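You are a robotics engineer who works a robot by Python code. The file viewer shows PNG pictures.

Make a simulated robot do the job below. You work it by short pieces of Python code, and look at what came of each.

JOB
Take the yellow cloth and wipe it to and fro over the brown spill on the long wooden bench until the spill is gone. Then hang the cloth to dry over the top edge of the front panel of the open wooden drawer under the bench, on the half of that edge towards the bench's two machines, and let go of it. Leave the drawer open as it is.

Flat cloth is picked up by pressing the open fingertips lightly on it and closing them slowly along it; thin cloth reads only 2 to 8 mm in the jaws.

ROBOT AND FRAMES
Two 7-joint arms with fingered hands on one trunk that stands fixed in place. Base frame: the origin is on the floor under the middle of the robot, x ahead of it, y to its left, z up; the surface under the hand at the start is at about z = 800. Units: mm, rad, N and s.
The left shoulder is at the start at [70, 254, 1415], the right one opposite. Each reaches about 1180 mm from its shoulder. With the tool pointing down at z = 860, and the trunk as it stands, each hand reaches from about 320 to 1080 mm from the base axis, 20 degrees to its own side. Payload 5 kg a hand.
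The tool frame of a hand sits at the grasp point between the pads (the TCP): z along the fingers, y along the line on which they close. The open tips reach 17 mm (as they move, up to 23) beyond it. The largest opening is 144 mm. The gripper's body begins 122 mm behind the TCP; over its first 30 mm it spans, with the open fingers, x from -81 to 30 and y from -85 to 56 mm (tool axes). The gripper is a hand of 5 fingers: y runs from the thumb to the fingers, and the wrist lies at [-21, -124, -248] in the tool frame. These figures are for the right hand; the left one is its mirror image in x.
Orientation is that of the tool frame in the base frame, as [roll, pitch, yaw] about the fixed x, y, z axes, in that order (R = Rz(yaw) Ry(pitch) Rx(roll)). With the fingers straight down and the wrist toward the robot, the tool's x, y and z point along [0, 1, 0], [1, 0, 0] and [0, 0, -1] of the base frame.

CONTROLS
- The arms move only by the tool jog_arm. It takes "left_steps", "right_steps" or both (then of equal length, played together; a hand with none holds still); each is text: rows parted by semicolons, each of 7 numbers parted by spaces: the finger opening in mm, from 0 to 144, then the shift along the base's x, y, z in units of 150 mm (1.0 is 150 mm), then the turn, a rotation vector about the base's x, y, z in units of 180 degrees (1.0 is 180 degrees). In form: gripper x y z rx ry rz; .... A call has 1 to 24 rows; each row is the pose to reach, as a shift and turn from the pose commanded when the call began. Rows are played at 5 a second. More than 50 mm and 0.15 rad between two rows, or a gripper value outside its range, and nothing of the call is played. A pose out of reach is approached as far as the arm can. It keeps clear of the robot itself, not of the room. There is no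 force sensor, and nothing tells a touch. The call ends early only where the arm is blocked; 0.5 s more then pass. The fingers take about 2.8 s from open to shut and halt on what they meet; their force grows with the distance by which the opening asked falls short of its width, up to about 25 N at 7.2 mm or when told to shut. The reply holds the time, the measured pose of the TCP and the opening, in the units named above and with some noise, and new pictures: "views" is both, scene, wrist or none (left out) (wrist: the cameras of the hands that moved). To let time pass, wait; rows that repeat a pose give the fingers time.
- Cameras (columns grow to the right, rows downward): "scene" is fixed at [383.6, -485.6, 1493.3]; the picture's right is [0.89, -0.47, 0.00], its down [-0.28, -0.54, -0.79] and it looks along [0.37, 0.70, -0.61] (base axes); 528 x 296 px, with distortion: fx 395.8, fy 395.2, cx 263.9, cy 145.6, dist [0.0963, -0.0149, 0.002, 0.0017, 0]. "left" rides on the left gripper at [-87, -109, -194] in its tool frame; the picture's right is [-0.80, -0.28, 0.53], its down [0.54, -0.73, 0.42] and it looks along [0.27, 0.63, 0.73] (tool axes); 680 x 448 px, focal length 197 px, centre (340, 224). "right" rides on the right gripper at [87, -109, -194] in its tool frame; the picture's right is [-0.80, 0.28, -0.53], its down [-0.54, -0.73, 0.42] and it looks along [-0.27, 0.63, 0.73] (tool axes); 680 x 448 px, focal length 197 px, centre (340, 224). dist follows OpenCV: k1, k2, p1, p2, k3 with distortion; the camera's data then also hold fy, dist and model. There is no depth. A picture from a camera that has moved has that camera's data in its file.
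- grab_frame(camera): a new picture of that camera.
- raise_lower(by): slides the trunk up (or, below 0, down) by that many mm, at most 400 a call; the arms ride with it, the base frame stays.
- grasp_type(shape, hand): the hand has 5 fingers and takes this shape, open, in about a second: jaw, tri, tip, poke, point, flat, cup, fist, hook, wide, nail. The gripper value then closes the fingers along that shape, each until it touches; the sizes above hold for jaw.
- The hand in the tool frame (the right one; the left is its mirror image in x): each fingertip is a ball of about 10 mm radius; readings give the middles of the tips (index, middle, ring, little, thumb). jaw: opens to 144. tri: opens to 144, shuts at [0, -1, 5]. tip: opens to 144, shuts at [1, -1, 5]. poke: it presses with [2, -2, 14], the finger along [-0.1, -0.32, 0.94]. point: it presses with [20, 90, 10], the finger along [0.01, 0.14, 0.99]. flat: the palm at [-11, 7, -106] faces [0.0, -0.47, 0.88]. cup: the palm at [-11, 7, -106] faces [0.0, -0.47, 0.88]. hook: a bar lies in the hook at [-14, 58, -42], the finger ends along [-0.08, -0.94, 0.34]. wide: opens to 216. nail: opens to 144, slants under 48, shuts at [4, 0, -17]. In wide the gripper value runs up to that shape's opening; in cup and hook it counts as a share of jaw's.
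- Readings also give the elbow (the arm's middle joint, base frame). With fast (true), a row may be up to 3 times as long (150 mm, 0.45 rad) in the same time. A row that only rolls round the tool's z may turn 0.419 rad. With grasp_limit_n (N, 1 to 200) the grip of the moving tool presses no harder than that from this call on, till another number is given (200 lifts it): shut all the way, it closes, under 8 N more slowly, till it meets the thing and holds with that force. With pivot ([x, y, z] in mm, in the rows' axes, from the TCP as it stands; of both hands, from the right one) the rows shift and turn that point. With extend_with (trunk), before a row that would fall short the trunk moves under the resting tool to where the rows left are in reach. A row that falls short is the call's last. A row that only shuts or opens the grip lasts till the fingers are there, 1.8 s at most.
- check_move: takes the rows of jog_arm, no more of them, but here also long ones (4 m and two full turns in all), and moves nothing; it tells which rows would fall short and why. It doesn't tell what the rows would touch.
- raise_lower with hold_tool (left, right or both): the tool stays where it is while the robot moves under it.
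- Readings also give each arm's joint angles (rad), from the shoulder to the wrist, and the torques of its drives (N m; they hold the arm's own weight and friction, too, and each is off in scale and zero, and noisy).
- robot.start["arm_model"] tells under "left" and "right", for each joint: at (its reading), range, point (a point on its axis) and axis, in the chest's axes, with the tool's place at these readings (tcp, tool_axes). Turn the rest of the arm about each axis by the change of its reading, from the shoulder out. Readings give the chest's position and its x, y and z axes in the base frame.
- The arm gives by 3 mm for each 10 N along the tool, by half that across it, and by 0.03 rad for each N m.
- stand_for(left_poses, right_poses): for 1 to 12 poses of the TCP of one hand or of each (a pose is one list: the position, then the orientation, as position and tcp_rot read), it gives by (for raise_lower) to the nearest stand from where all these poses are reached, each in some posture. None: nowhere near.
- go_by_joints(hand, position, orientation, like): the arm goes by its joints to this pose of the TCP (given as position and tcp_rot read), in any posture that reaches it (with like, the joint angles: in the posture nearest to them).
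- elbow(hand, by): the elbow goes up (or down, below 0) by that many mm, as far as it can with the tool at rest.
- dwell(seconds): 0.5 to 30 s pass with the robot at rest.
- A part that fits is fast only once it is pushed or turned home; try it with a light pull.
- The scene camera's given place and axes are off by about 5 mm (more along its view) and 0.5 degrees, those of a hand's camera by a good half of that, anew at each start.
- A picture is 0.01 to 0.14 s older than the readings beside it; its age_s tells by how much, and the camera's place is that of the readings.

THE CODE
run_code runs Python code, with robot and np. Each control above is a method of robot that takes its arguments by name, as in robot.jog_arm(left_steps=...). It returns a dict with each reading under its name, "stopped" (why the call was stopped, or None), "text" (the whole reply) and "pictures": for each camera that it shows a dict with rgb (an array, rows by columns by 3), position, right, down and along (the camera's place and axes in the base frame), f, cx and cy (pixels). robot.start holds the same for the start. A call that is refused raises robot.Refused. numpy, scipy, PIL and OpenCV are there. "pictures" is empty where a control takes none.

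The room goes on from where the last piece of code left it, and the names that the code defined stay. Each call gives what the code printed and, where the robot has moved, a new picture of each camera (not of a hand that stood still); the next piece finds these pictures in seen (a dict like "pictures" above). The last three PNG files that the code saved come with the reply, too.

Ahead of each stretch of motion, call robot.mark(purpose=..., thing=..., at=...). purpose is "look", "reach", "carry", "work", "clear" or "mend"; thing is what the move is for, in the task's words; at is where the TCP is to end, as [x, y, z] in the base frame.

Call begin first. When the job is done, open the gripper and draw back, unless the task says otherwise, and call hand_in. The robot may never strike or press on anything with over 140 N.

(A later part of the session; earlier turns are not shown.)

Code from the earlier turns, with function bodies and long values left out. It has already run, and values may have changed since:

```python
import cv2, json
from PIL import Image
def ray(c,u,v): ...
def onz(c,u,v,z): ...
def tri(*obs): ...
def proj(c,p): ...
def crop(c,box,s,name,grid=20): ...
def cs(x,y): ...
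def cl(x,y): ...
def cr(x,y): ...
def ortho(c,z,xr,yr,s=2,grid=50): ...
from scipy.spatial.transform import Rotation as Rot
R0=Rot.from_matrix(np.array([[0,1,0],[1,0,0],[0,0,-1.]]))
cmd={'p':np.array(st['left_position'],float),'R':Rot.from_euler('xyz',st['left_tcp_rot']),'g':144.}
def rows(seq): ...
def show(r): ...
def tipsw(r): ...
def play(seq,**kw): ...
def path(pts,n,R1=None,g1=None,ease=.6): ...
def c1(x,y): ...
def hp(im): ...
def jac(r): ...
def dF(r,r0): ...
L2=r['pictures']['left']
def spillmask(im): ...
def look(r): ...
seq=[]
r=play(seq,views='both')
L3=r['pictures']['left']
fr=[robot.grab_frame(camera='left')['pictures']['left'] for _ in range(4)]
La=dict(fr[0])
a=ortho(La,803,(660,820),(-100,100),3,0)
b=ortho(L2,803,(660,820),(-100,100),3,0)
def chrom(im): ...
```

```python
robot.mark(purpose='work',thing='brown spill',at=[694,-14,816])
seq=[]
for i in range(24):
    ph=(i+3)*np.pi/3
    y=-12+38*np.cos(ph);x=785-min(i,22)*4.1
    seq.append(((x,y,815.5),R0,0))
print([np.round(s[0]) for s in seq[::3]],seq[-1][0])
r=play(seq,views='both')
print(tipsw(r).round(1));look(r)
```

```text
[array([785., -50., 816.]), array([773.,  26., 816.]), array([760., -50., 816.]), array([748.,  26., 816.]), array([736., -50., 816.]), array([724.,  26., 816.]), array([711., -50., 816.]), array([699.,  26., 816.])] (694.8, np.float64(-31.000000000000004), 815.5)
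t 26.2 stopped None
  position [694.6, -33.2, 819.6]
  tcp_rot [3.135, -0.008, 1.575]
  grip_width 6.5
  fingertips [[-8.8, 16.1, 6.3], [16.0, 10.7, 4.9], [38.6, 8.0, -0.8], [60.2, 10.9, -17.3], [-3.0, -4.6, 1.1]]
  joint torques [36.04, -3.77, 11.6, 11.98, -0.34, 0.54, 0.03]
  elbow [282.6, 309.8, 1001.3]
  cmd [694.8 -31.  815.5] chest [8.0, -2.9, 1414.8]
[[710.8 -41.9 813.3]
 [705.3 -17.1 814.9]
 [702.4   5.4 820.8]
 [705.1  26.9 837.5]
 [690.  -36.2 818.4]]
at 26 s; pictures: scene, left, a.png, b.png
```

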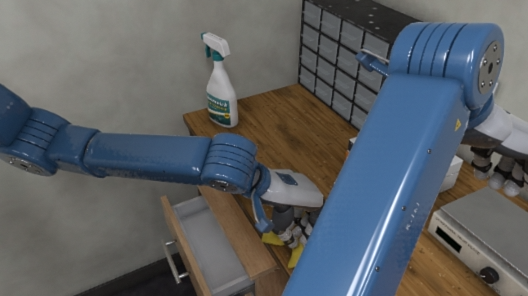

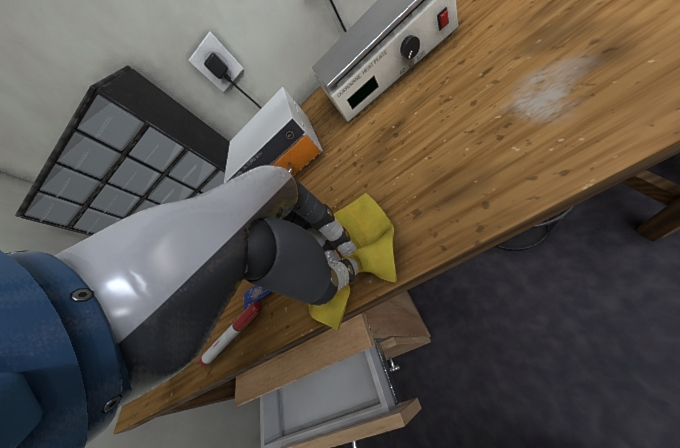

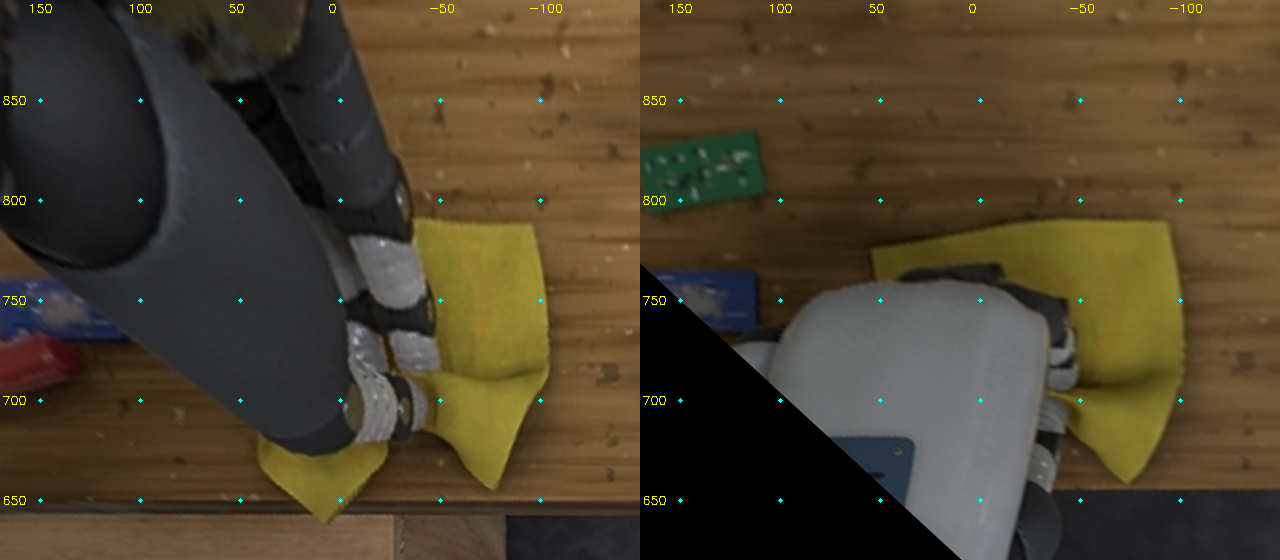

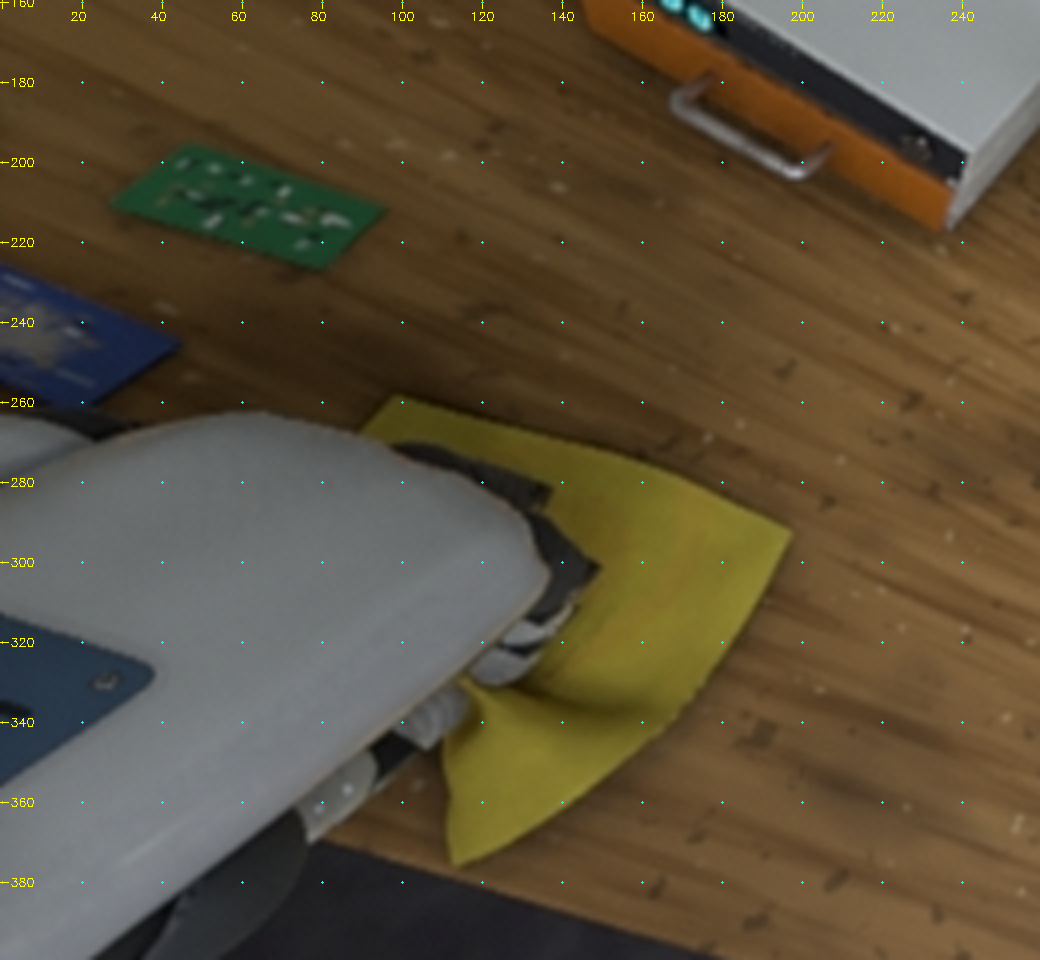

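```python
robot.mark(purpose='carry',thing='yellow cloth',at=[610,100,925])
seq=path([(688,-26,875),(660,15,925),(610,100,925)],10,R0,0,ease=.8)
r=play(seq,views='both')
def avg(cam,n=4):
    fr=[robot.grab_frame(camera=cam)['pictures'][cam] for _ in range(n)]
    A=dict(fr[0]);A['rgb']=np.mean([f['rgb'] for f in fr],0).round().astype('u1');return A
La=avg('left');Ra=avg('right');Sa=avg('scene')
def chrom(im):
    f=cv2.GaussianBlur(im.astype('f4'),(0,0),3);q=f[...,0]/(f[...,1]+1);q=q-np.median(q)
    return cv2.cvtColor(np.clip(128+q*600,0,255).astype('u1'),cv2.COLOR_GRAY2RGB)
a=ortho(La,803,(660,840),(-100,100),3,0);b=ortho(Ra,803,(660,840),(-100,100),3,0)
Image.fromarray(np.vstack([np.hstack([np.clip(a*1.5,0,255).astype('u1'),np.clip(b*1.5,0,255).astype('u1')]),np.hstack([chrom(a),chrom(b)])])).save('a.png')
crop(La,(260,170,560,448),4,'b.png');crop(Sa,(140,120,340,296),5,'c.png')
```

```text
max step 37.0
t 28.6 stopped None
  position [609.5, 98.7, 928.0]
  tcp_rot [3.139, -0.005, 1.573]
  grip_width 6.4
  fingertips [[-8.8, 16.1, 6.3], [16.0, 10.7, 4.9], [38.6, 8.0, -0.8], [60.2, 10.9, -17.3], [-3.0, -4.6, 1.1]]
  joint torques [34.71, 2.15, 15.18, 12.43, -1.0, 0.74, -0.06]
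  elbow [226.5, 431.7, 1009.8]
  cmd [610. 100. 925.] chest [6.6, -0.2, 1415.8]
at 30 s; pictures: scene, left, a.png, b.png, c.png
```

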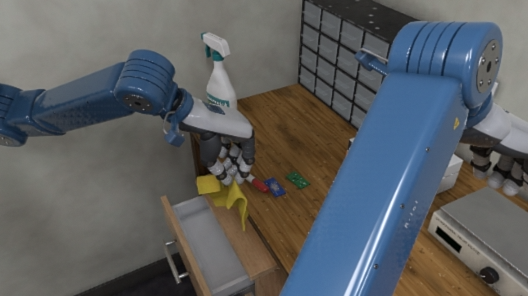

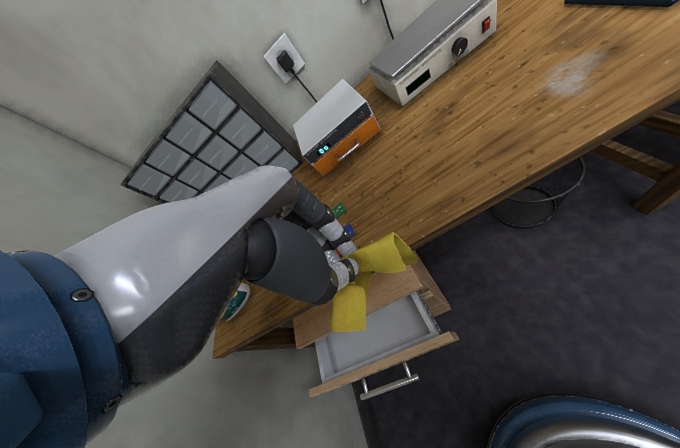

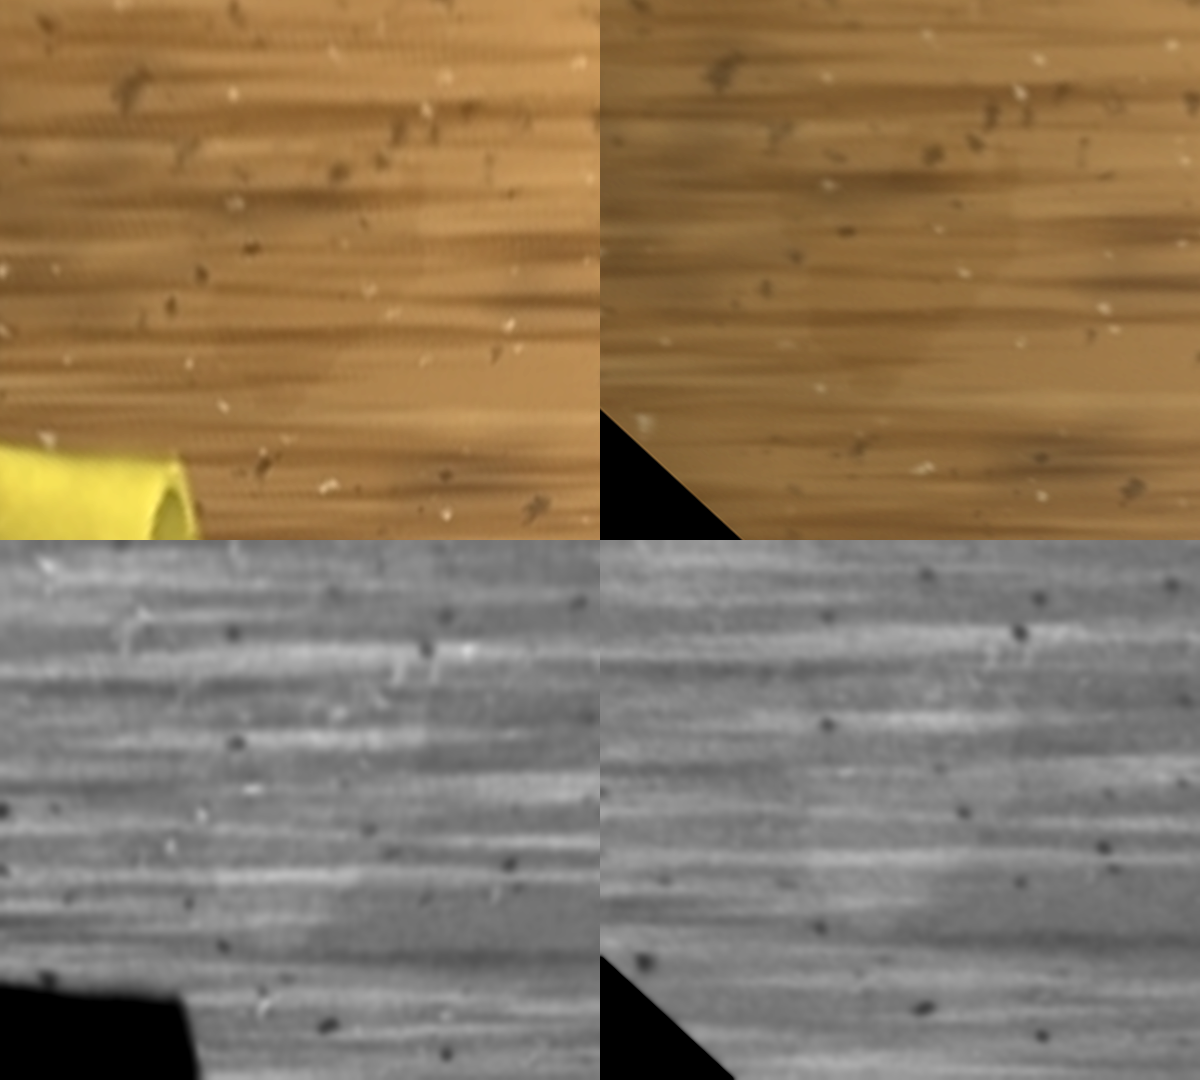

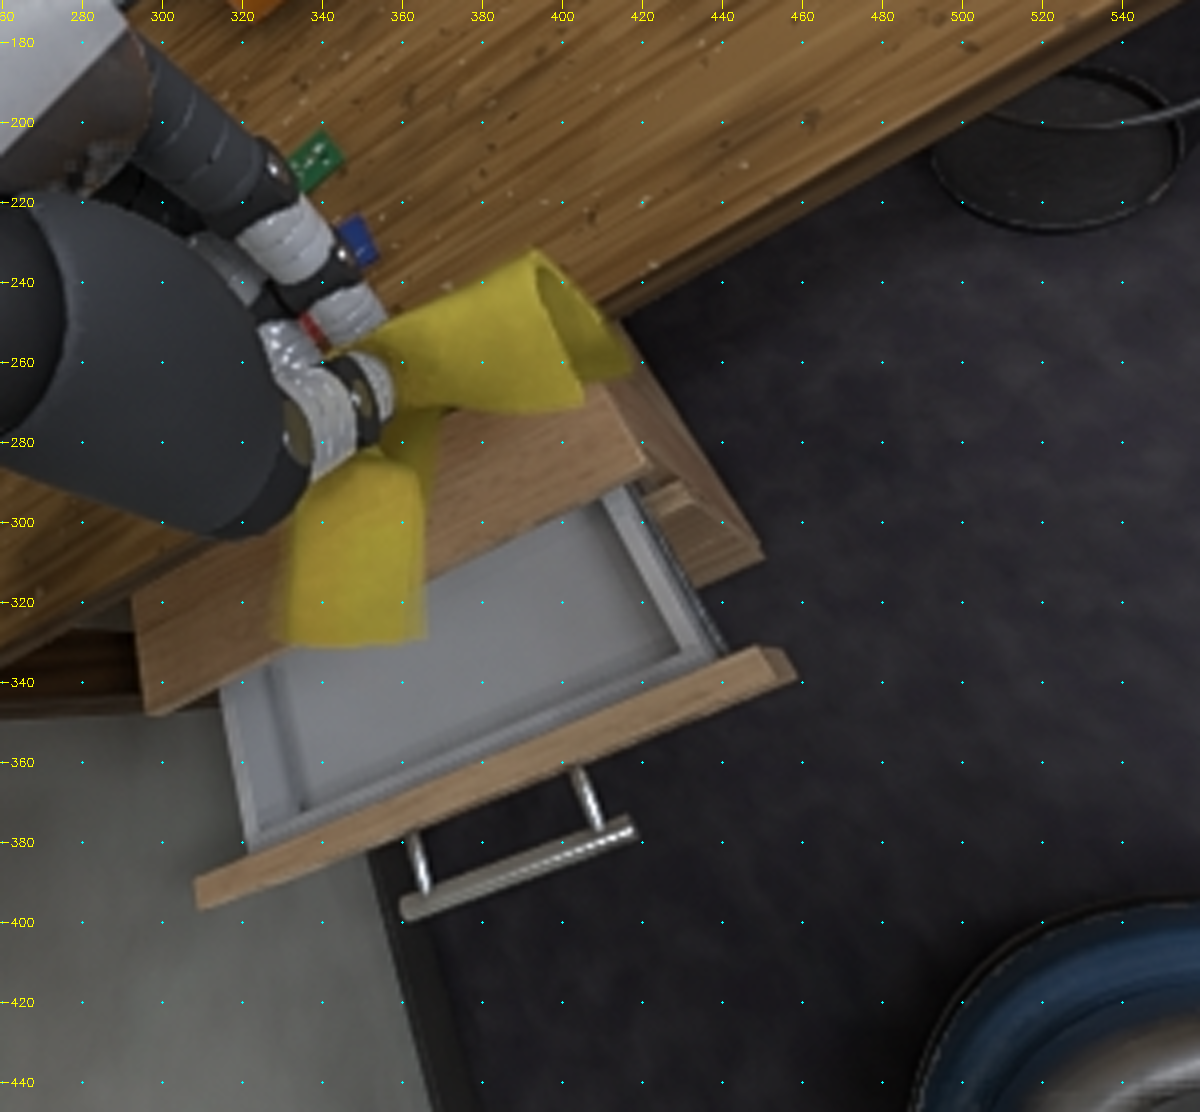

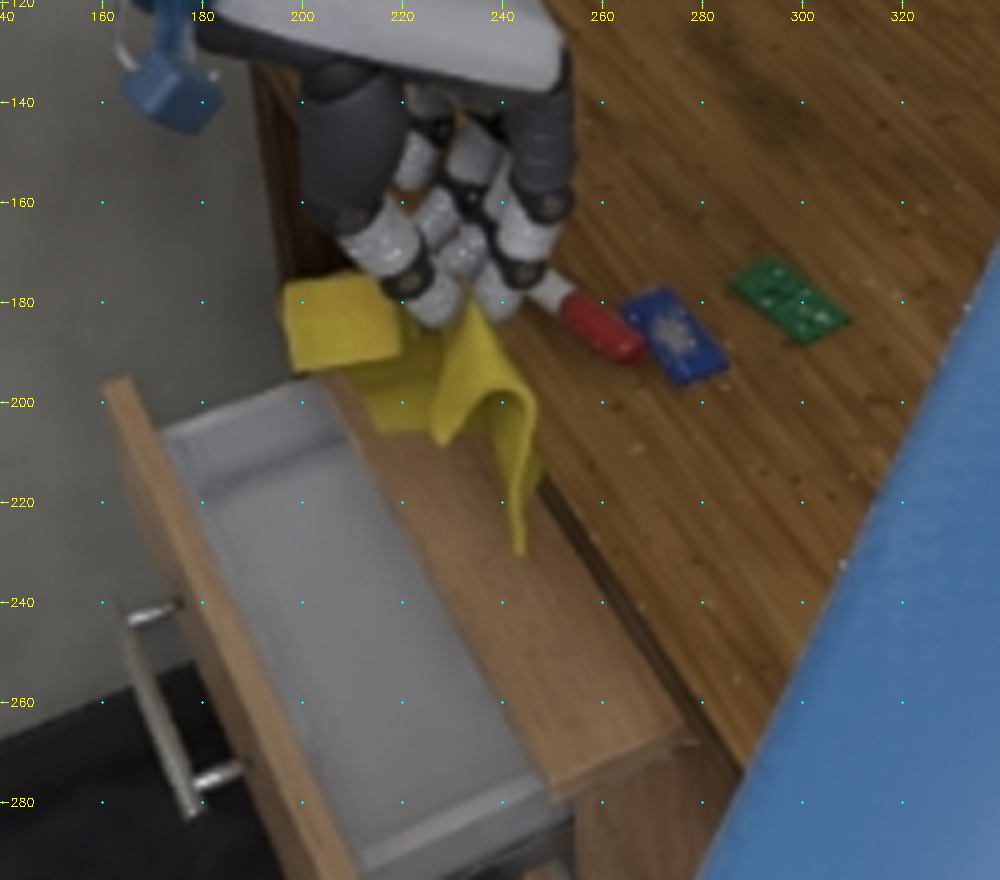

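```python
def reg(c,xr,yr): return ortho(c,803,xr,yr,3,0).reshape(-1,3).mean(0)
for n,c in dict(start=L2,pass1=L3,pass2L=La,pass2R=Ra).items():
    A=reg(c,(705,711),(0,10));B=(reg(c,(705,711),(-30,-20))+reg(c,(705,711),(30,40)))/2
    A2=reg(c,(724,732),(14,22));B2=reg(c,(724,732),(32,40))
    print(n,(A/B).round(3),(A2/B2).round(3))
def c4(x,y): return (La,260+x/4-.5,170+y/4-.5)
print('panel right outer',tri(c4(798,678),cl(1176,814)),'right inner',tri(c4(757,646),cl(1133,778)))
print('panel left outer',tri(c4(198,910),cl(335,1081),cs(104,485)),'left inner',tri(c4(194,882),cl(317,1045),cs(126,480)))
print('box right front',tri(c4(724,656),cl(1020,801)),'handle',tri(c4(632,828),cl(915,987),cs(192,916)),tri(c4(598,826),cl(864,988),cs(196,885)))
print('floor corner',tri(c4(302,810),cl(380,975)))
print('case',tri(c4(648,465),cl(917,575),cs(558,895)))
tcp=np.array(r['left_position'])
def c5(x,y): return (Sa,140+x/5-.5,120+y/5-.5)
for n,o in dict(nr=(c5(443,446),c4(584,403)),fr=(c5(521,555),c4(632,375)),nl=(c5(293,372),c4(427,638)),ridgeR=(c5(505,388),c4(537,252)),ridgeL=(c5(284,287),c4(280,635))).items():
    p,e=tri(*o);print(n,p,(p-tcp).round(0),e)
Lb=robot.grab_frame(camera='left')['pictures']['left'];Rb=robot.grab_frame(camera='right')['pictures']['right']
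crop(Lb,(300,210,440,350),6,'b.png')
Image.fromarray(ortho(Rb,803,(620,900),(-150,170),3)).save('a.png')
```

```text
start [2.036 2.053 2.111] [0.494 0.303 0.162]
pass1 [0.919 0.895 0.839] [0.875 0.844 0.8  ]
pass2L [0.964 0.947 0.928] [0.957 0.941 0.92 ]
pass2R [0.99  0.987 0.976] [0.947 0.922 0.865]
panel right outer (array([514.8,  58.8, 558.1]), [0.5, 0.5]) right inner (array([533.7,  67.1, 579.2]), [0.4, 0.4])
panel left outer (array([517.6, 480.3, 579.9]), [3.1, 1.4, 3.6]) left inner (array([533.1, 481.5, 577.1]), [2.1, 3.0, 4.3])
box right front (array([536.1,  92. , 534.8]), [1.7, 1.7]) handle (array([477.5, 191.2, 527. ]), [2.0, 1.9, 3.4]) (array([483.8, 210.1, 526.3]), [1.6, 0.5, 1.7])
floor corner (array([552.2, 435.2, 495.6]), [1.7, 1.7])
case (array([636.6,  65.8, 599.9]), [0.9, 1.3, 0.5])
nr [578.5  41.7 904.5] [-31. -57. -24.] [0.7, 0.7]
fr [605.4  31.4 834. ] [ -4. -67. -94.] [1.4, 1.4]
nl [540.9 107.4 907.3] [-69.   9. -21.] [1.1, 1.1]
ridgeR [603.   28.2 940. ] [ -6. -70.  12.] [1.7, 1.7]
ridgeL [551.5 138.6 926.8] [-58.  40.  -1.] [2.4, 2.4]
at 30 s; pictures: b.png, a.png
```

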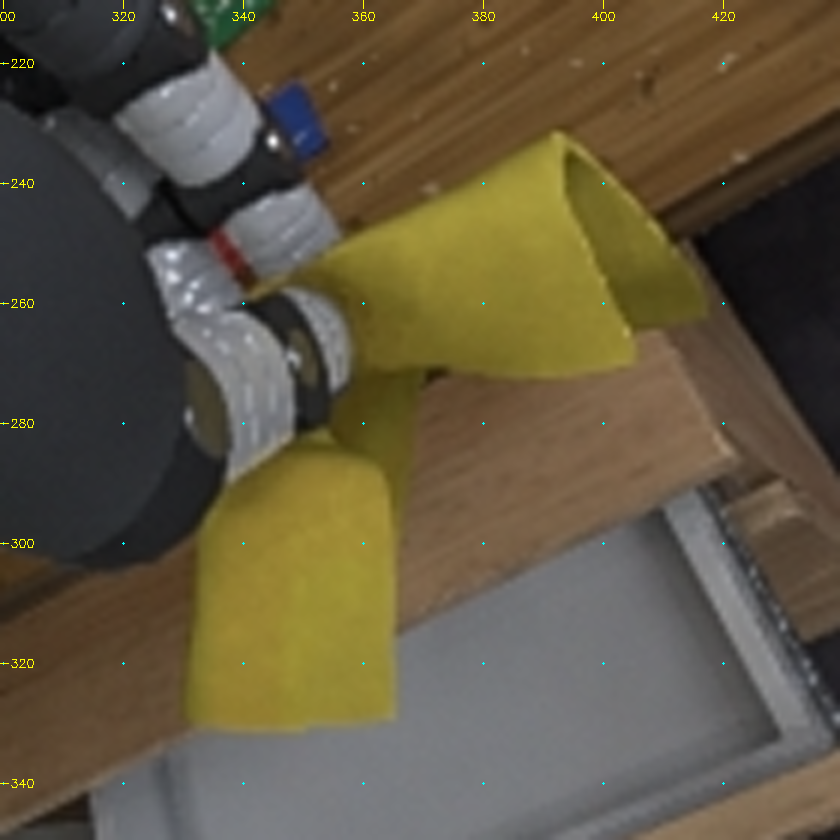

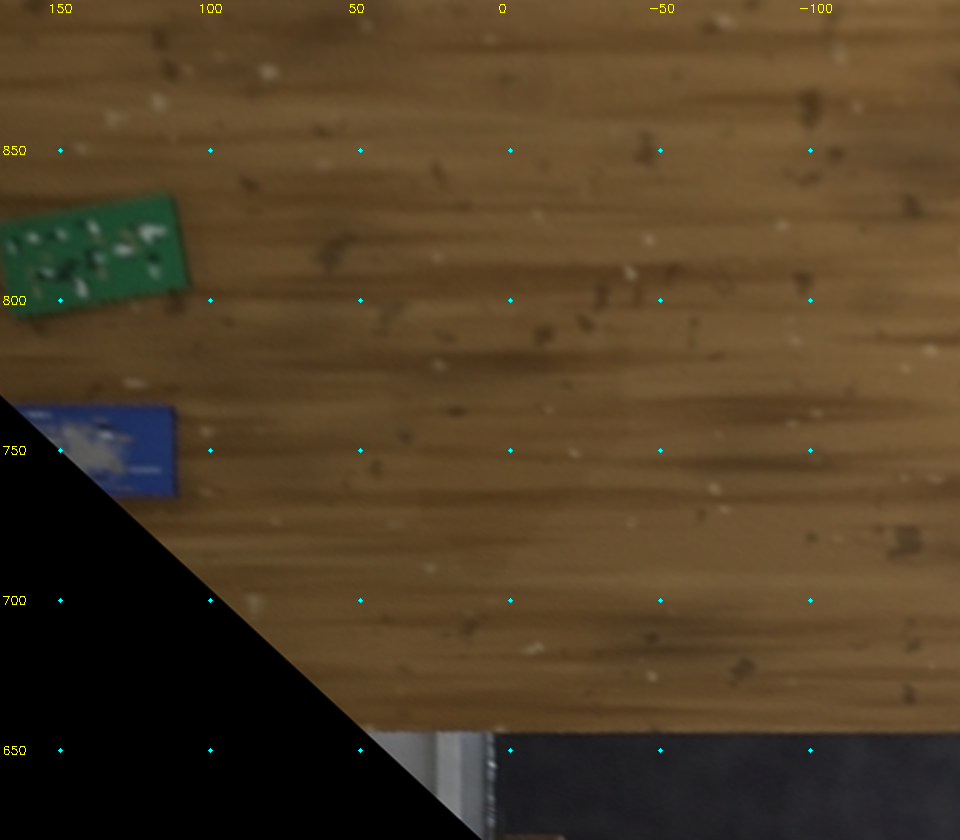

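```python
import time
def trace(c):
    out=[]
    for xr,ya,yb in [((718,745),(14,22),(34,42)),((750,785),(-35,-27),(-53,-45))]:
        A=reg(c,xr,ya);B=reg(c,xr,yb);q=A/B;out.append((q.round(3),round(q[2]/q[0],3)))
    return out
print('earlier',trace(Ra),trace(La))
for i in range(4):
    time.sleep(1.5)
    g=robot.grab_frame(camera='right');Rn=avg('right',3);Ln=avg('left',3)
    print(g['time'] if 'time' in g else None,trace(Rn),trace(Ln))
a=ortho(Ra,803,(660,840),(-100,100),3,0);b=ortho(Rn,803,(660,840),(-100,100),3,0)
Image.fromarray(np.vstack([np.hstack([np.clip(a*1.7,0,255).astype('u1'),np.clip(b*1.7,0,255).astype('u1')]),np.hstack([chrom(a),chrom(b)])])).save('a.png')
```

```text
earlier [(array([0.97 , 0.952, 0.915]), np.float64(0.943)), (array([0.945, 0.932, 0.891]), np.float64(0.943))] [(array([0.976, 0.958, 0.92 ]), np.float64(0.943)), (array([0.944, 0.934, 0.913]), np.float64(0.968))]
None [(array([0.975, 0.952, 0.92 ]), np.float64(0.943)), (array([0.946, 0.933, 0.892]), np.float64(0.943))] [(array([0.976, 0.958, 0.922]), np.float64(0.944)), (array([0.941, 0.936, 0.917]), np.float64(0.974))]
None [(array([0.977, 0.955, 0.926]), np.float64(0.948)), (array([0.947, 0.934, 0.896]), np.float64(0.946))] [(array([0.975, 0.958, 0.929]), np.float64(0.953)), (array([0.941, 0.931, 0.913]), np.float64(0.97))]
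None [(array([0.973, 0.954, 0.919]), np.float64(0.944)), (array([0.945, 0.932, 0.892]), np.float64(0.944))] [(array([0.975, 0.953, 0.925]), np.float64(0.949)), (array([0.942, 0.935, 0.914]), np.float64(0.97))]
None [(array([0.972, 0.953, 0.917]), np.float64(0.944)), (array([0.945, 0.933, 0.891]), np.float64(0.942))] [(array([0.973, 0.957, 0.919]), np.float64(0.944)), (array([0.942, 0.937, 0.915]), np.float64(0.971))]
at 30 s; pictures: a.png
```

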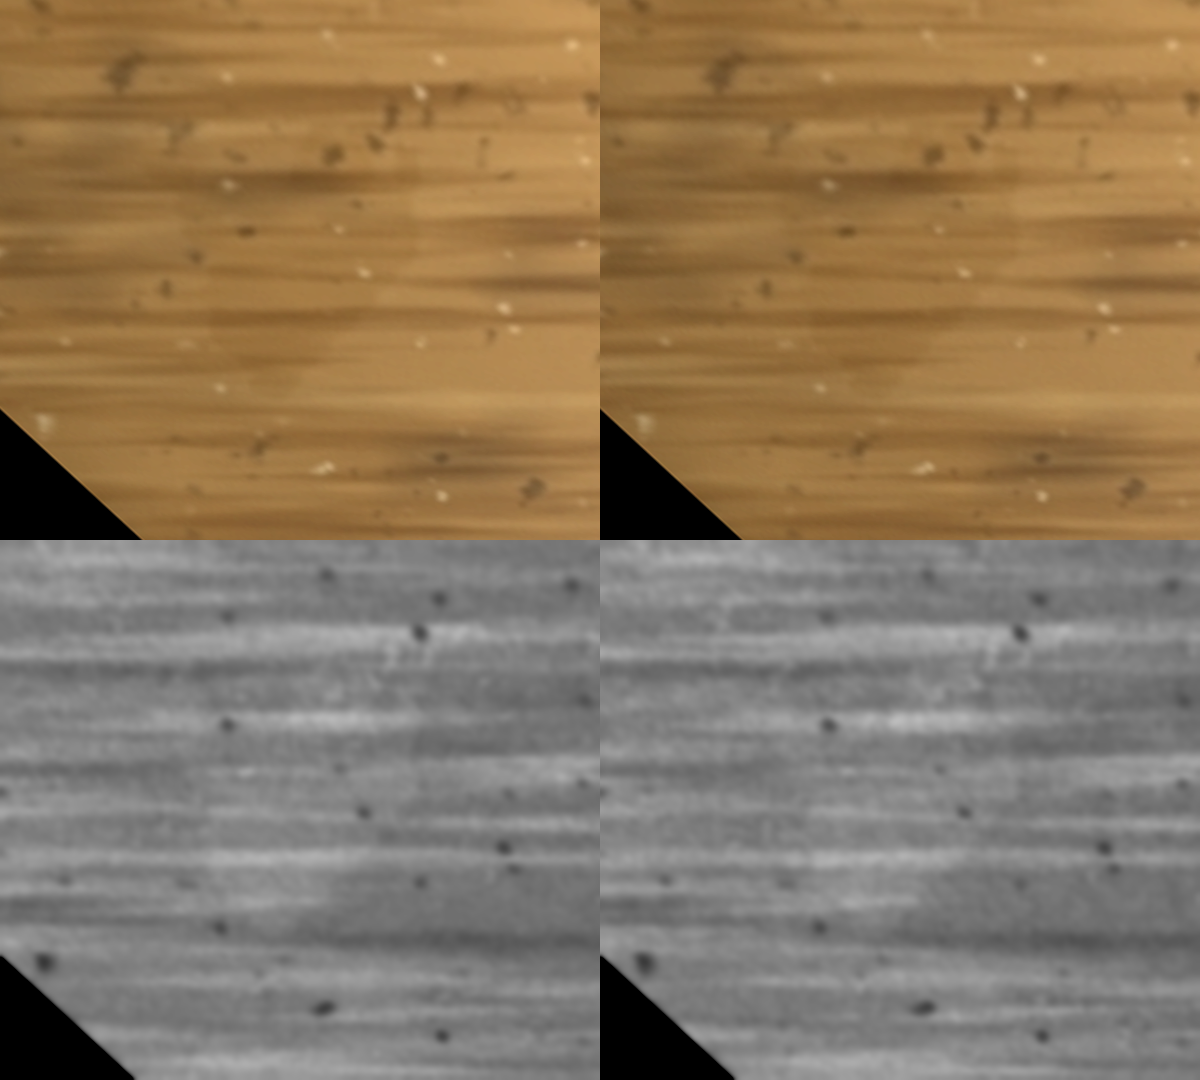

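```python
g=robot.dwell(seconds=4);print(g['time'])
Rn=avg('right',4);Ln=avg('left',4)
print(trace(Rn),trace(Ln))
a=ortho(Ra,803,(660,840),(-100,100),3,0);b=ortho(Rn,803,(660,840),(-100,100),3,0)
Image.fromarray(np.vstack([np.hstack([np.clip(a*1.7,0,255).astype('u1'),np.clip(b*1.7,0,255).astype('u1')]),np.hstack([chrom(a),chrom(b)])])).save('a.png')
```

```text
34.0
[(array([0.981, 0.965, 0.937]), np.float64(0.954)), (array([0.958, 0.949, 0.92 ]), np.float64(0.961))] [(array([0.983, 0.972, 0.941]), np.float64(0.958)), (array([0.953, 0.945, 0.935]), np.float64(0.982))]
at 34 s; pictures: scene, a.png
```

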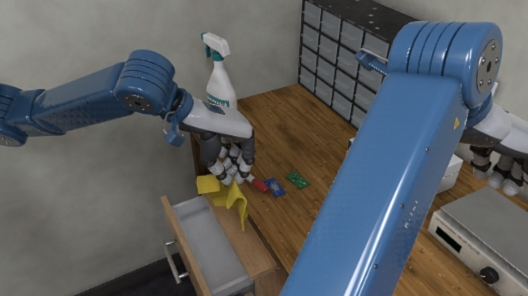

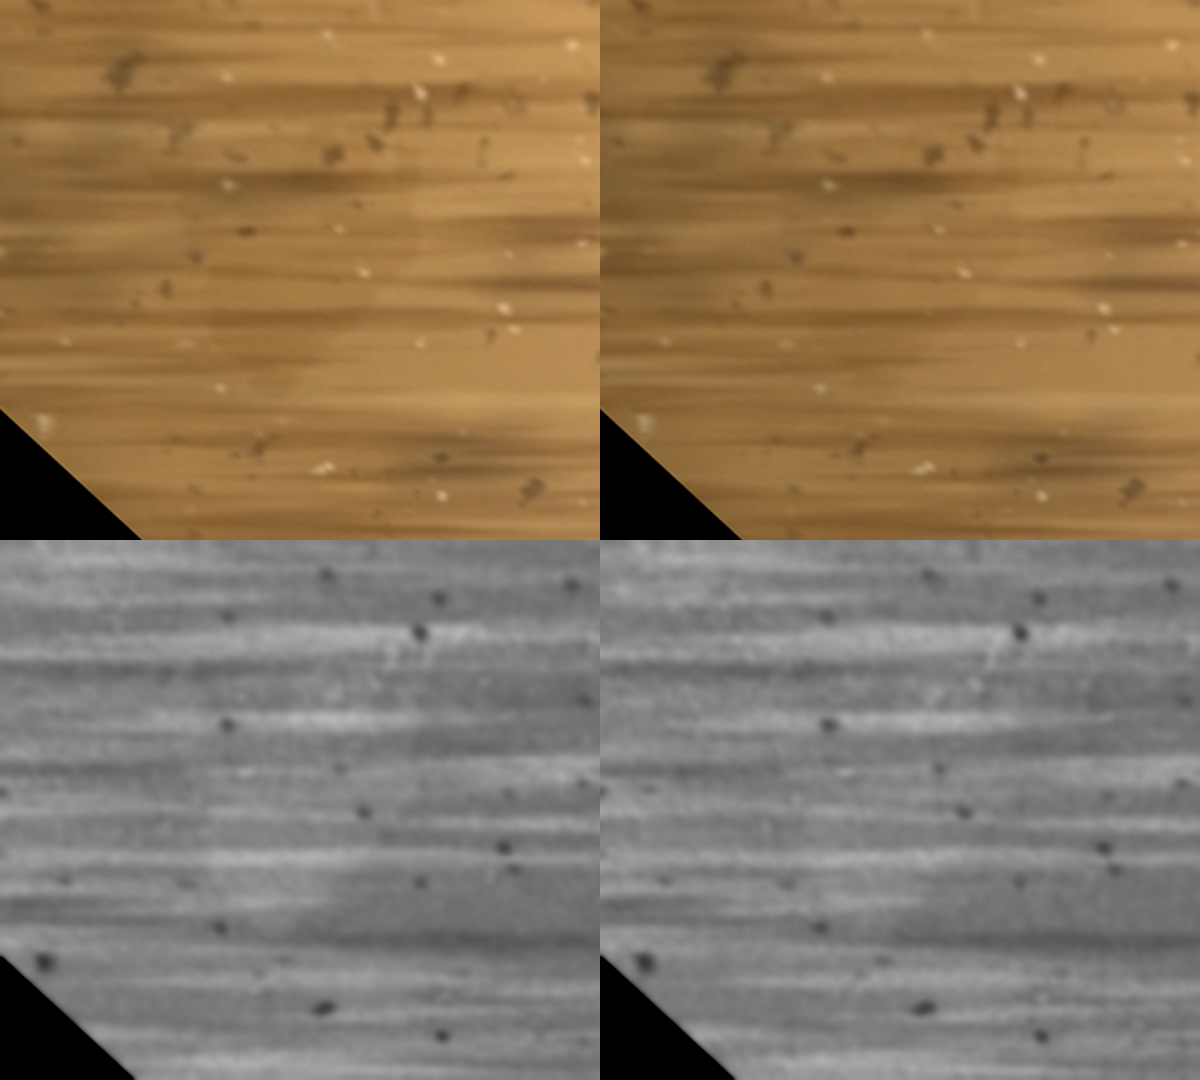

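```python
Rt=Rot.from_rotvec([0,0,-0.1])*Rot.from_rotvec([0,-0.25,0])*R0
seq=path([(578,160,870),(566,183,780),(574,186,680)],11,Rt,0,ease=.8)
# lean early, before the knuckles pass the bench edge
rv=(Rt*cmd['R'].inv()).as_rotvec()
seq=[(p,Rot.from_rotvec(rv*min(1,(i+1)/7))*cmd['R'],g) for i,(p,_,g) in enumerate(seq)]
Rf=Rot.from_rotvec([0,0,-0.1])*R0
t=robot.check_move(left_steps=rows(seq+[((578,186,640),Rt,0),((508,186,606),Rf,0)]))['text'];print(t)
if 'every row is in reach' in t:
    robot.mark(purpose='carry',thing='yellow cloth',at=[508,186,606])
    r=play(seq,views='both')
    crop(r['pictures']['left'],(260,170,560,448),4,'b.png');crop(r['pictures']['scene'],(130,150,300,296),6,'c.png')
```

```text
max step 38.9
every row is in reach
left fingertips at the last pose, as now bent (base frame): [[522.0, 175.0, 601.0], [520.0, 200.0, 602.0], [519.0, 223.0, 607.0], [524.0, 244.0, 625.0], [502.0, 183.0, 606.0]]
t 36.6 stopped None
  position [572.0, 183.6, 683.4]
  tcp_rot [2.892, 0.001, 1.467]
  grip_width 5.3
  fingertips [[-9.0, 16.0, 6.8], [16.0, 10.7, 4.9], [39.1, 7.4, 0.2], [59.6, 10.2, -17.1], [-3.0, -4.6, 1.1]]
  joint torques [20.0, 7.26, 14.53, 14.02, -1.08, 0.74, -0.01]
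  elbow [69.2, 491.3, 1009.6]
  cmd [574. 186. 680.] chest [6.4, -0.2, 1415.1]
at 37 s; pictures: scene, left, b.png, c.png
```

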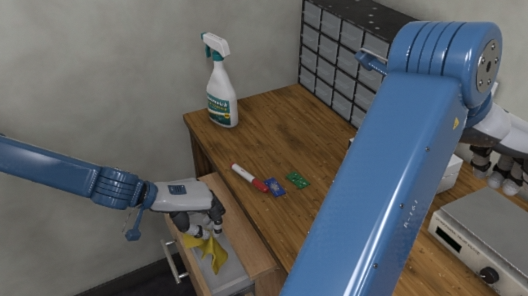

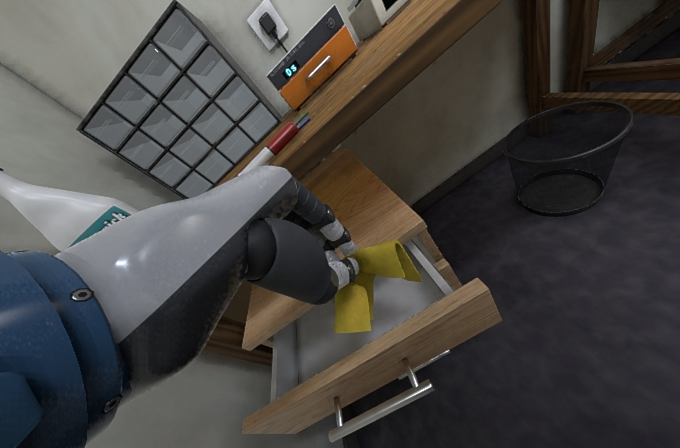

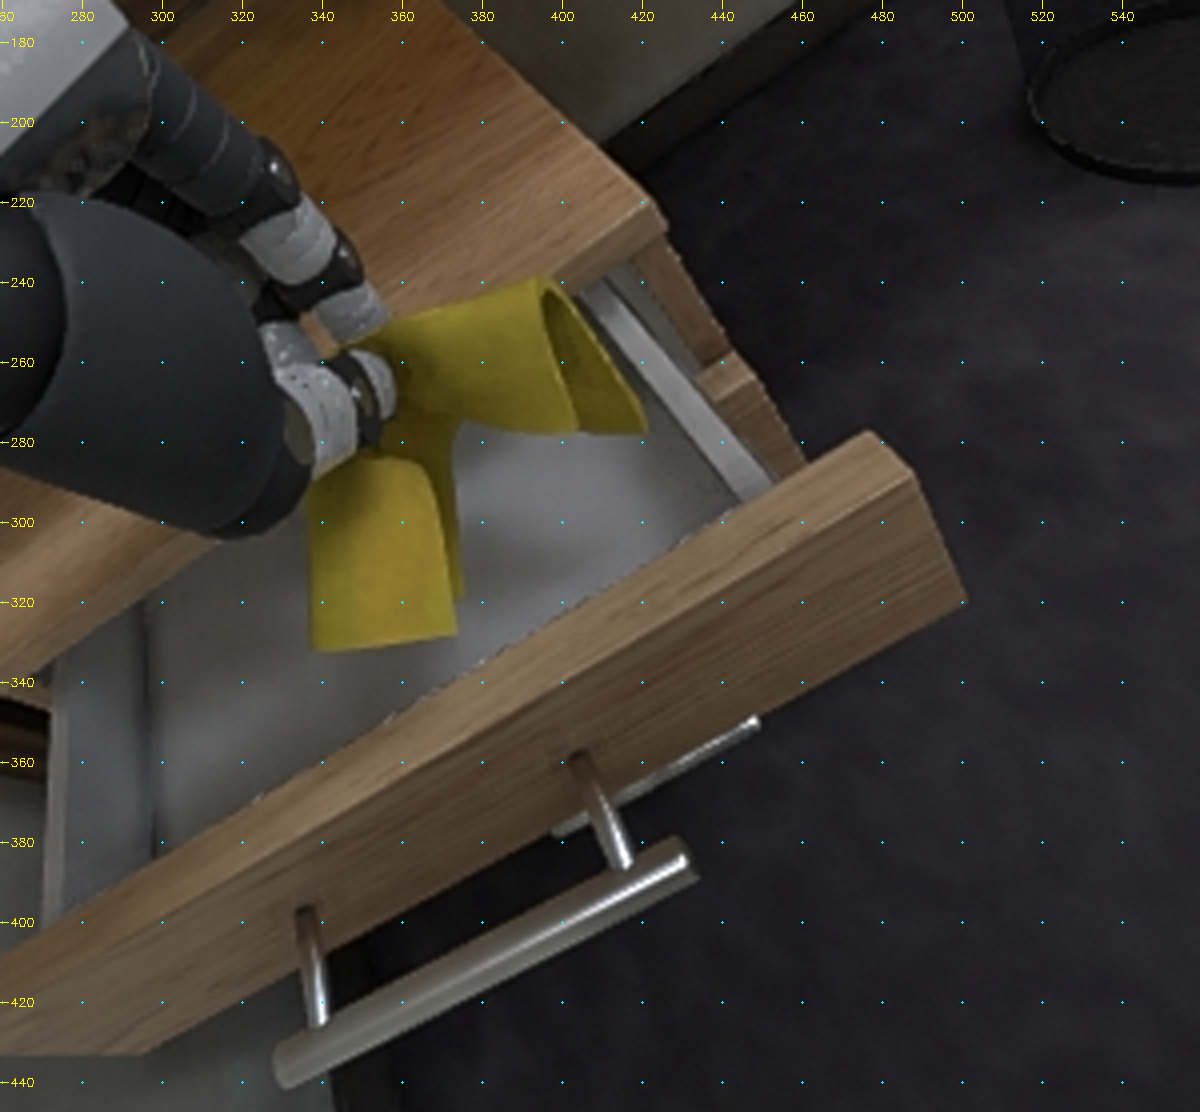

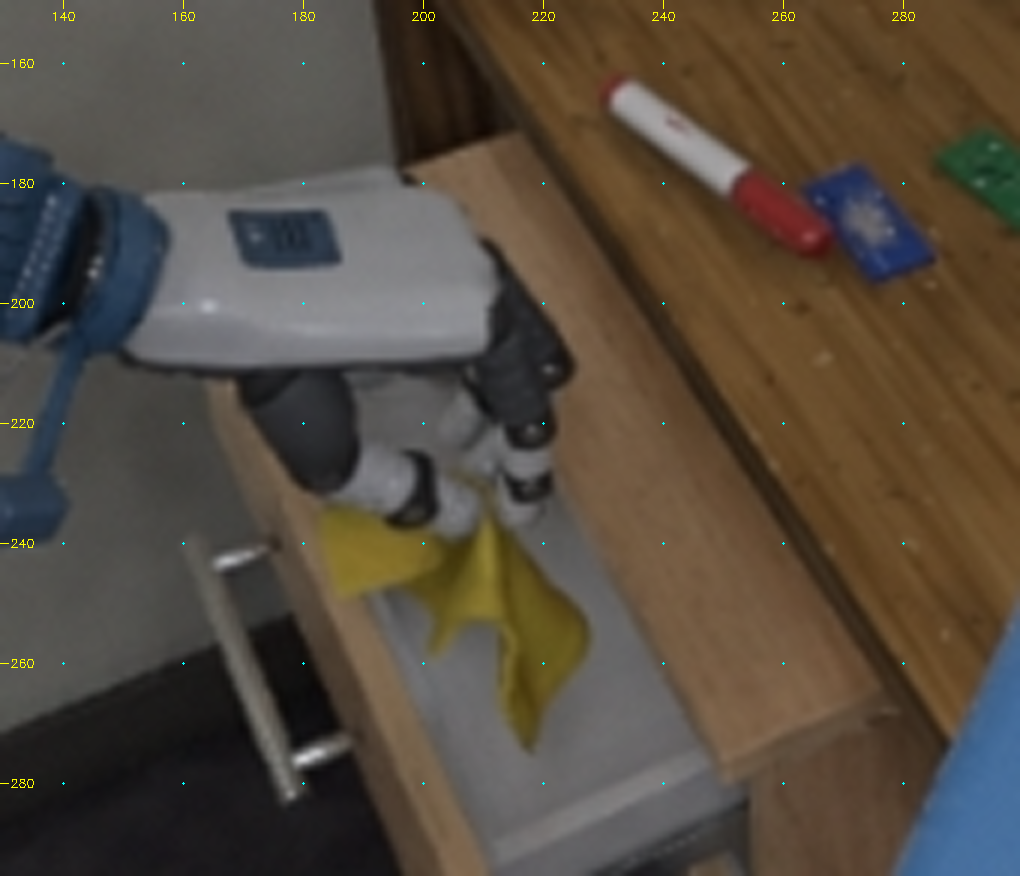

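```python
L5=r['pictures']['left'];S5=r['pictures']['scene'];tcp=np.array(r['left_position'])
def c6(x,y): return (L5,260+x/4-.5,170+y/4-.5)
def c7(x,y): return (S5,130+x/6-.5,150+y/6-.5)
for n,o in dict(nr=(c7(434,659),c6(579,431)),fr=(c7(530,754),c6(649,432)),nl=(c7(340,598),c6(456,633)),ridgeR=(c7(492,620),c6(545,278)),ridgeL=(c7(323,510),c6(313,650))).items():
    p,e=tri(*o);print(n,p,(p-tcp).round(0),e)
for z in (560,570,580,590): print('fl',onz(*c6(463,598),z).round(0))
print('panel right outer',tri(c6(916,474),cl(1176,814)),'inner',tri(c6(871,430),cl(1133,778),c4(757,646)))
print('bottom outer',tri(c6(968,600),c4(798,678)))
print('case',tri(c6(650,197),cl(917,575),cs(558,895)))
for z in (578,582): print(z,[onz(*c6(*q),z).round(1) for q in [(916,474),(871,430),(480,662),(257,798)]])
```

```text
nr [533.8 136.3 655.8] [-38. -47. -28.] [1.6, 1.6]
fr [566.3 123.7 583.9] [  -6.  -60. -100.] [1.9, 1.9]
nl [511.  192.5 645.9] [-61.   9. -38.] [1.5, 1.5]
ridgeR [555.6 119.2 687.2] [-16. -64.   4.] [1.8, 1.8]
ridgeL [516.7 224.5 665.5] [-55.  41. -18.] [1.9, 1.9]
fl [563. 217. 560.]
fl [558. 213. 570.]
fl [552. 209. 580.]
fl [547. 206. 590.]
panel right outer (array([516.5,  67.3, 574. ]), [2.2, 2.2]) inner (array([533.1,  67.4, 574.7]), [2.2, 2.2, 0.6])
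bottom outer (array([517.4,  68. , 453. ]), [0.6, 0.6])
case (array([637.2,  66.4, 599.6]), [1.5, 1.4, 1.0])
578 [array([513.8,  70.1, 578. ]), array([530.1,  69.9, 578. ]), array([531.8, 212.9, 578. ]), array([531.8, 310.9, 578. ])]
582 [array([512.3,  70.8, 582. ]), array([528.3,  70.6, 582. ]), array([529.9, 211.5, 582. ]), array([530. , 307.9, 582. ])]
at 37 s; pictures: none, as the robot has not moved
```

```python
Rf=Rot.from_rotvec([0,0,-0.1])*Rot.from_rotvec([0,-0.1,0])*R0
P=[(580,185,665),(585,184,646),(583,183,632),(571,182,623),(555,182,617),(539,182,611),(525,182,606),(516,182,603),(512,182,602)]
rv=(Rf*Rt.inv()).as_rotvec()
seq=[(p,Rot.from_rotvec(rv*max(0,(i-2)/6))*Rt,0) for i,p in enumerate(P)]
robot.mark(purpose='carry',thing='yellow cloth',at=[512,182,602])
r=play(seq,views='both')
print(tipsw(r).round(1))
crop(r['pictures']['left'],(240,150,520,400),4,'b.png');crop(r['pictures']['scene'],(130,190,270,296),7,'c.png')
```

```text
t 39.2 stopped None
  position [511.0, 180.5, 603.9]
  tcp_rot [3.04, -0.003, 1.472]
  grip_width 5.2
  fingertips [[-9.0, 16.0, 6.8], [16.0, 10.7, 4.9], [39.1, 7.4, 0.2], [59.6, 10.2, -17.1], [-3.0, -4.6, 1.1]]
  joint torques [16.73, 6.66, 11.32, 13.55, -0.93, 0.44, -0.1]
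  elbow [57.6, 479.9, 1005.9]
  cmd [512. 182. 602.] chest [6.1, -0.1, 1415.5]
[[526.6 169.9 598.7]
 [523.7 195.3 600.2]
 [522.2 218.7 604.6]
 [525.2 238.9 622.1]
 [506.3 178.  602.3]]
at 39 s; pictures: scene, left, b.png, c.png
```

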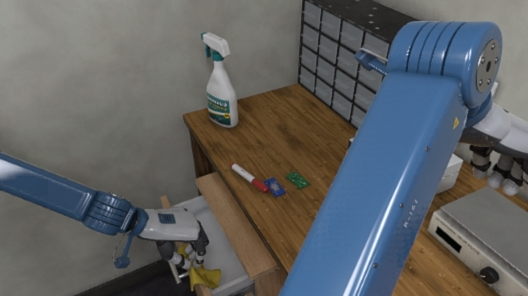

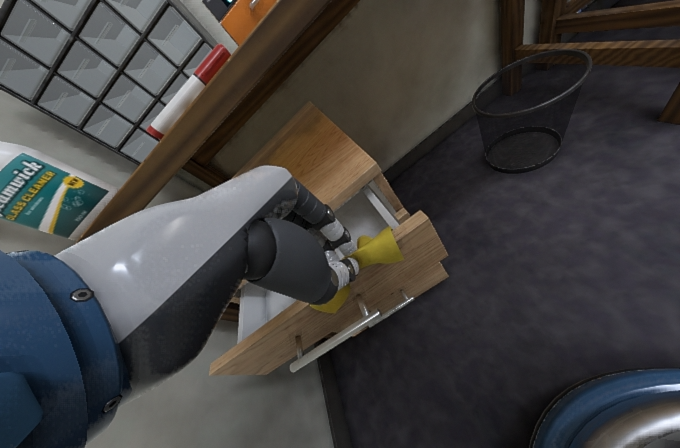

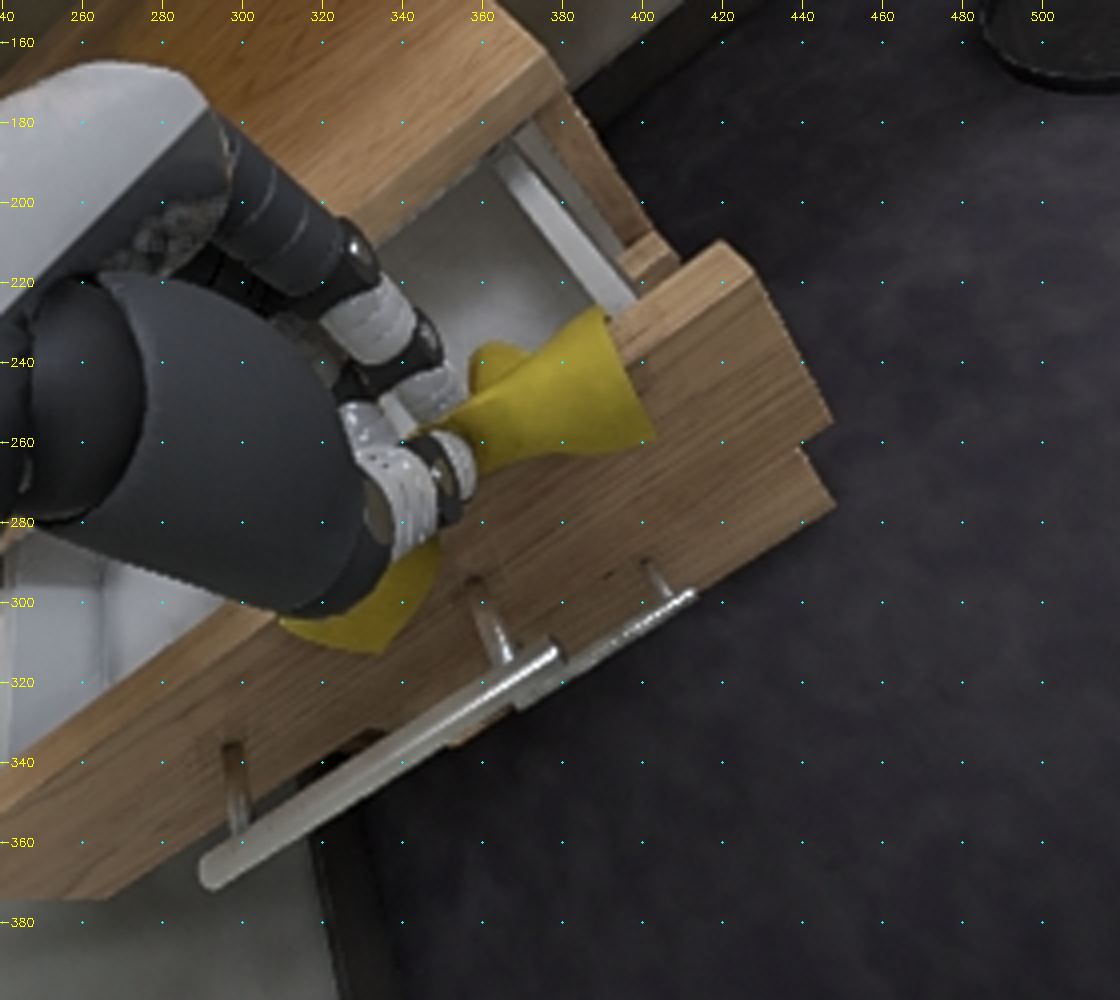

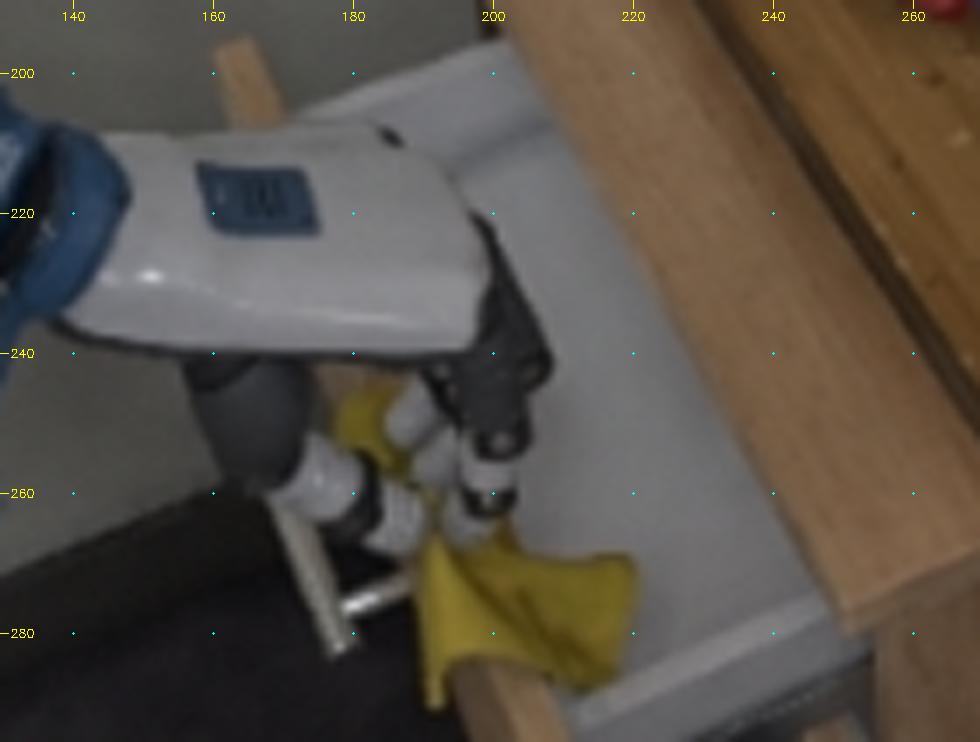

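```python
L6=r['pictures']['left'];S6=r['pictures']['scene']
def c8(x,y): return (L6,240+x/4-.5,150+y/4-.5)
def c9(x,y): return (S6,130+x/7-.5,190+y/7-.5)
print('nr',tri(c8(656,438),c9(436,712)))
print('edge top',tri(c8(602,307),c9(480,657)))
print('bulge',tri(c8(488,343),c9(634,560)))
print('panel corner',tri(c8(752,268),c6(916,474),cl(1176,814)),tri(c8(720,240),c6(871,430),cl(1133,778)))
for y in (110,120,130): 
    o,d=ray(*c9(580,692));print(o+d*(y-o[1])/d[1])
for z in (560,575,590): print('nl',onz(*c8(383,654),z).round(0),onz(*c8(281,624),z+10).round(0))
```

```text
nr (array([493.6, 122.5, 568.9]), [1.2, 1.2])
edge top (array([510.8, 110.2, 609.5]), [0.5, 0.5])
bulge (array([585. , 159.4, 546. ]), [4.6, 4.6])
panel corner (array([516.5,  68.3, 575.3]), [1.1, 1.9, 2.7]) (array([532.7,  68.2, 574.8]), [1.7, 1.4, 3.0])
[544.92455921 110.         562.72352175]
[547.63316497 120.         547.09933642]
[550.34177074 130.         531.47515109]
nl [489. 235. 560.] [514. 265. 570.]
nl [481. 227. 575.] [504. 254. 585.]
nl [474. 218. 590.] [494. 243. 600.]
at 39 s; pictures: none, as the robot has not moved
```

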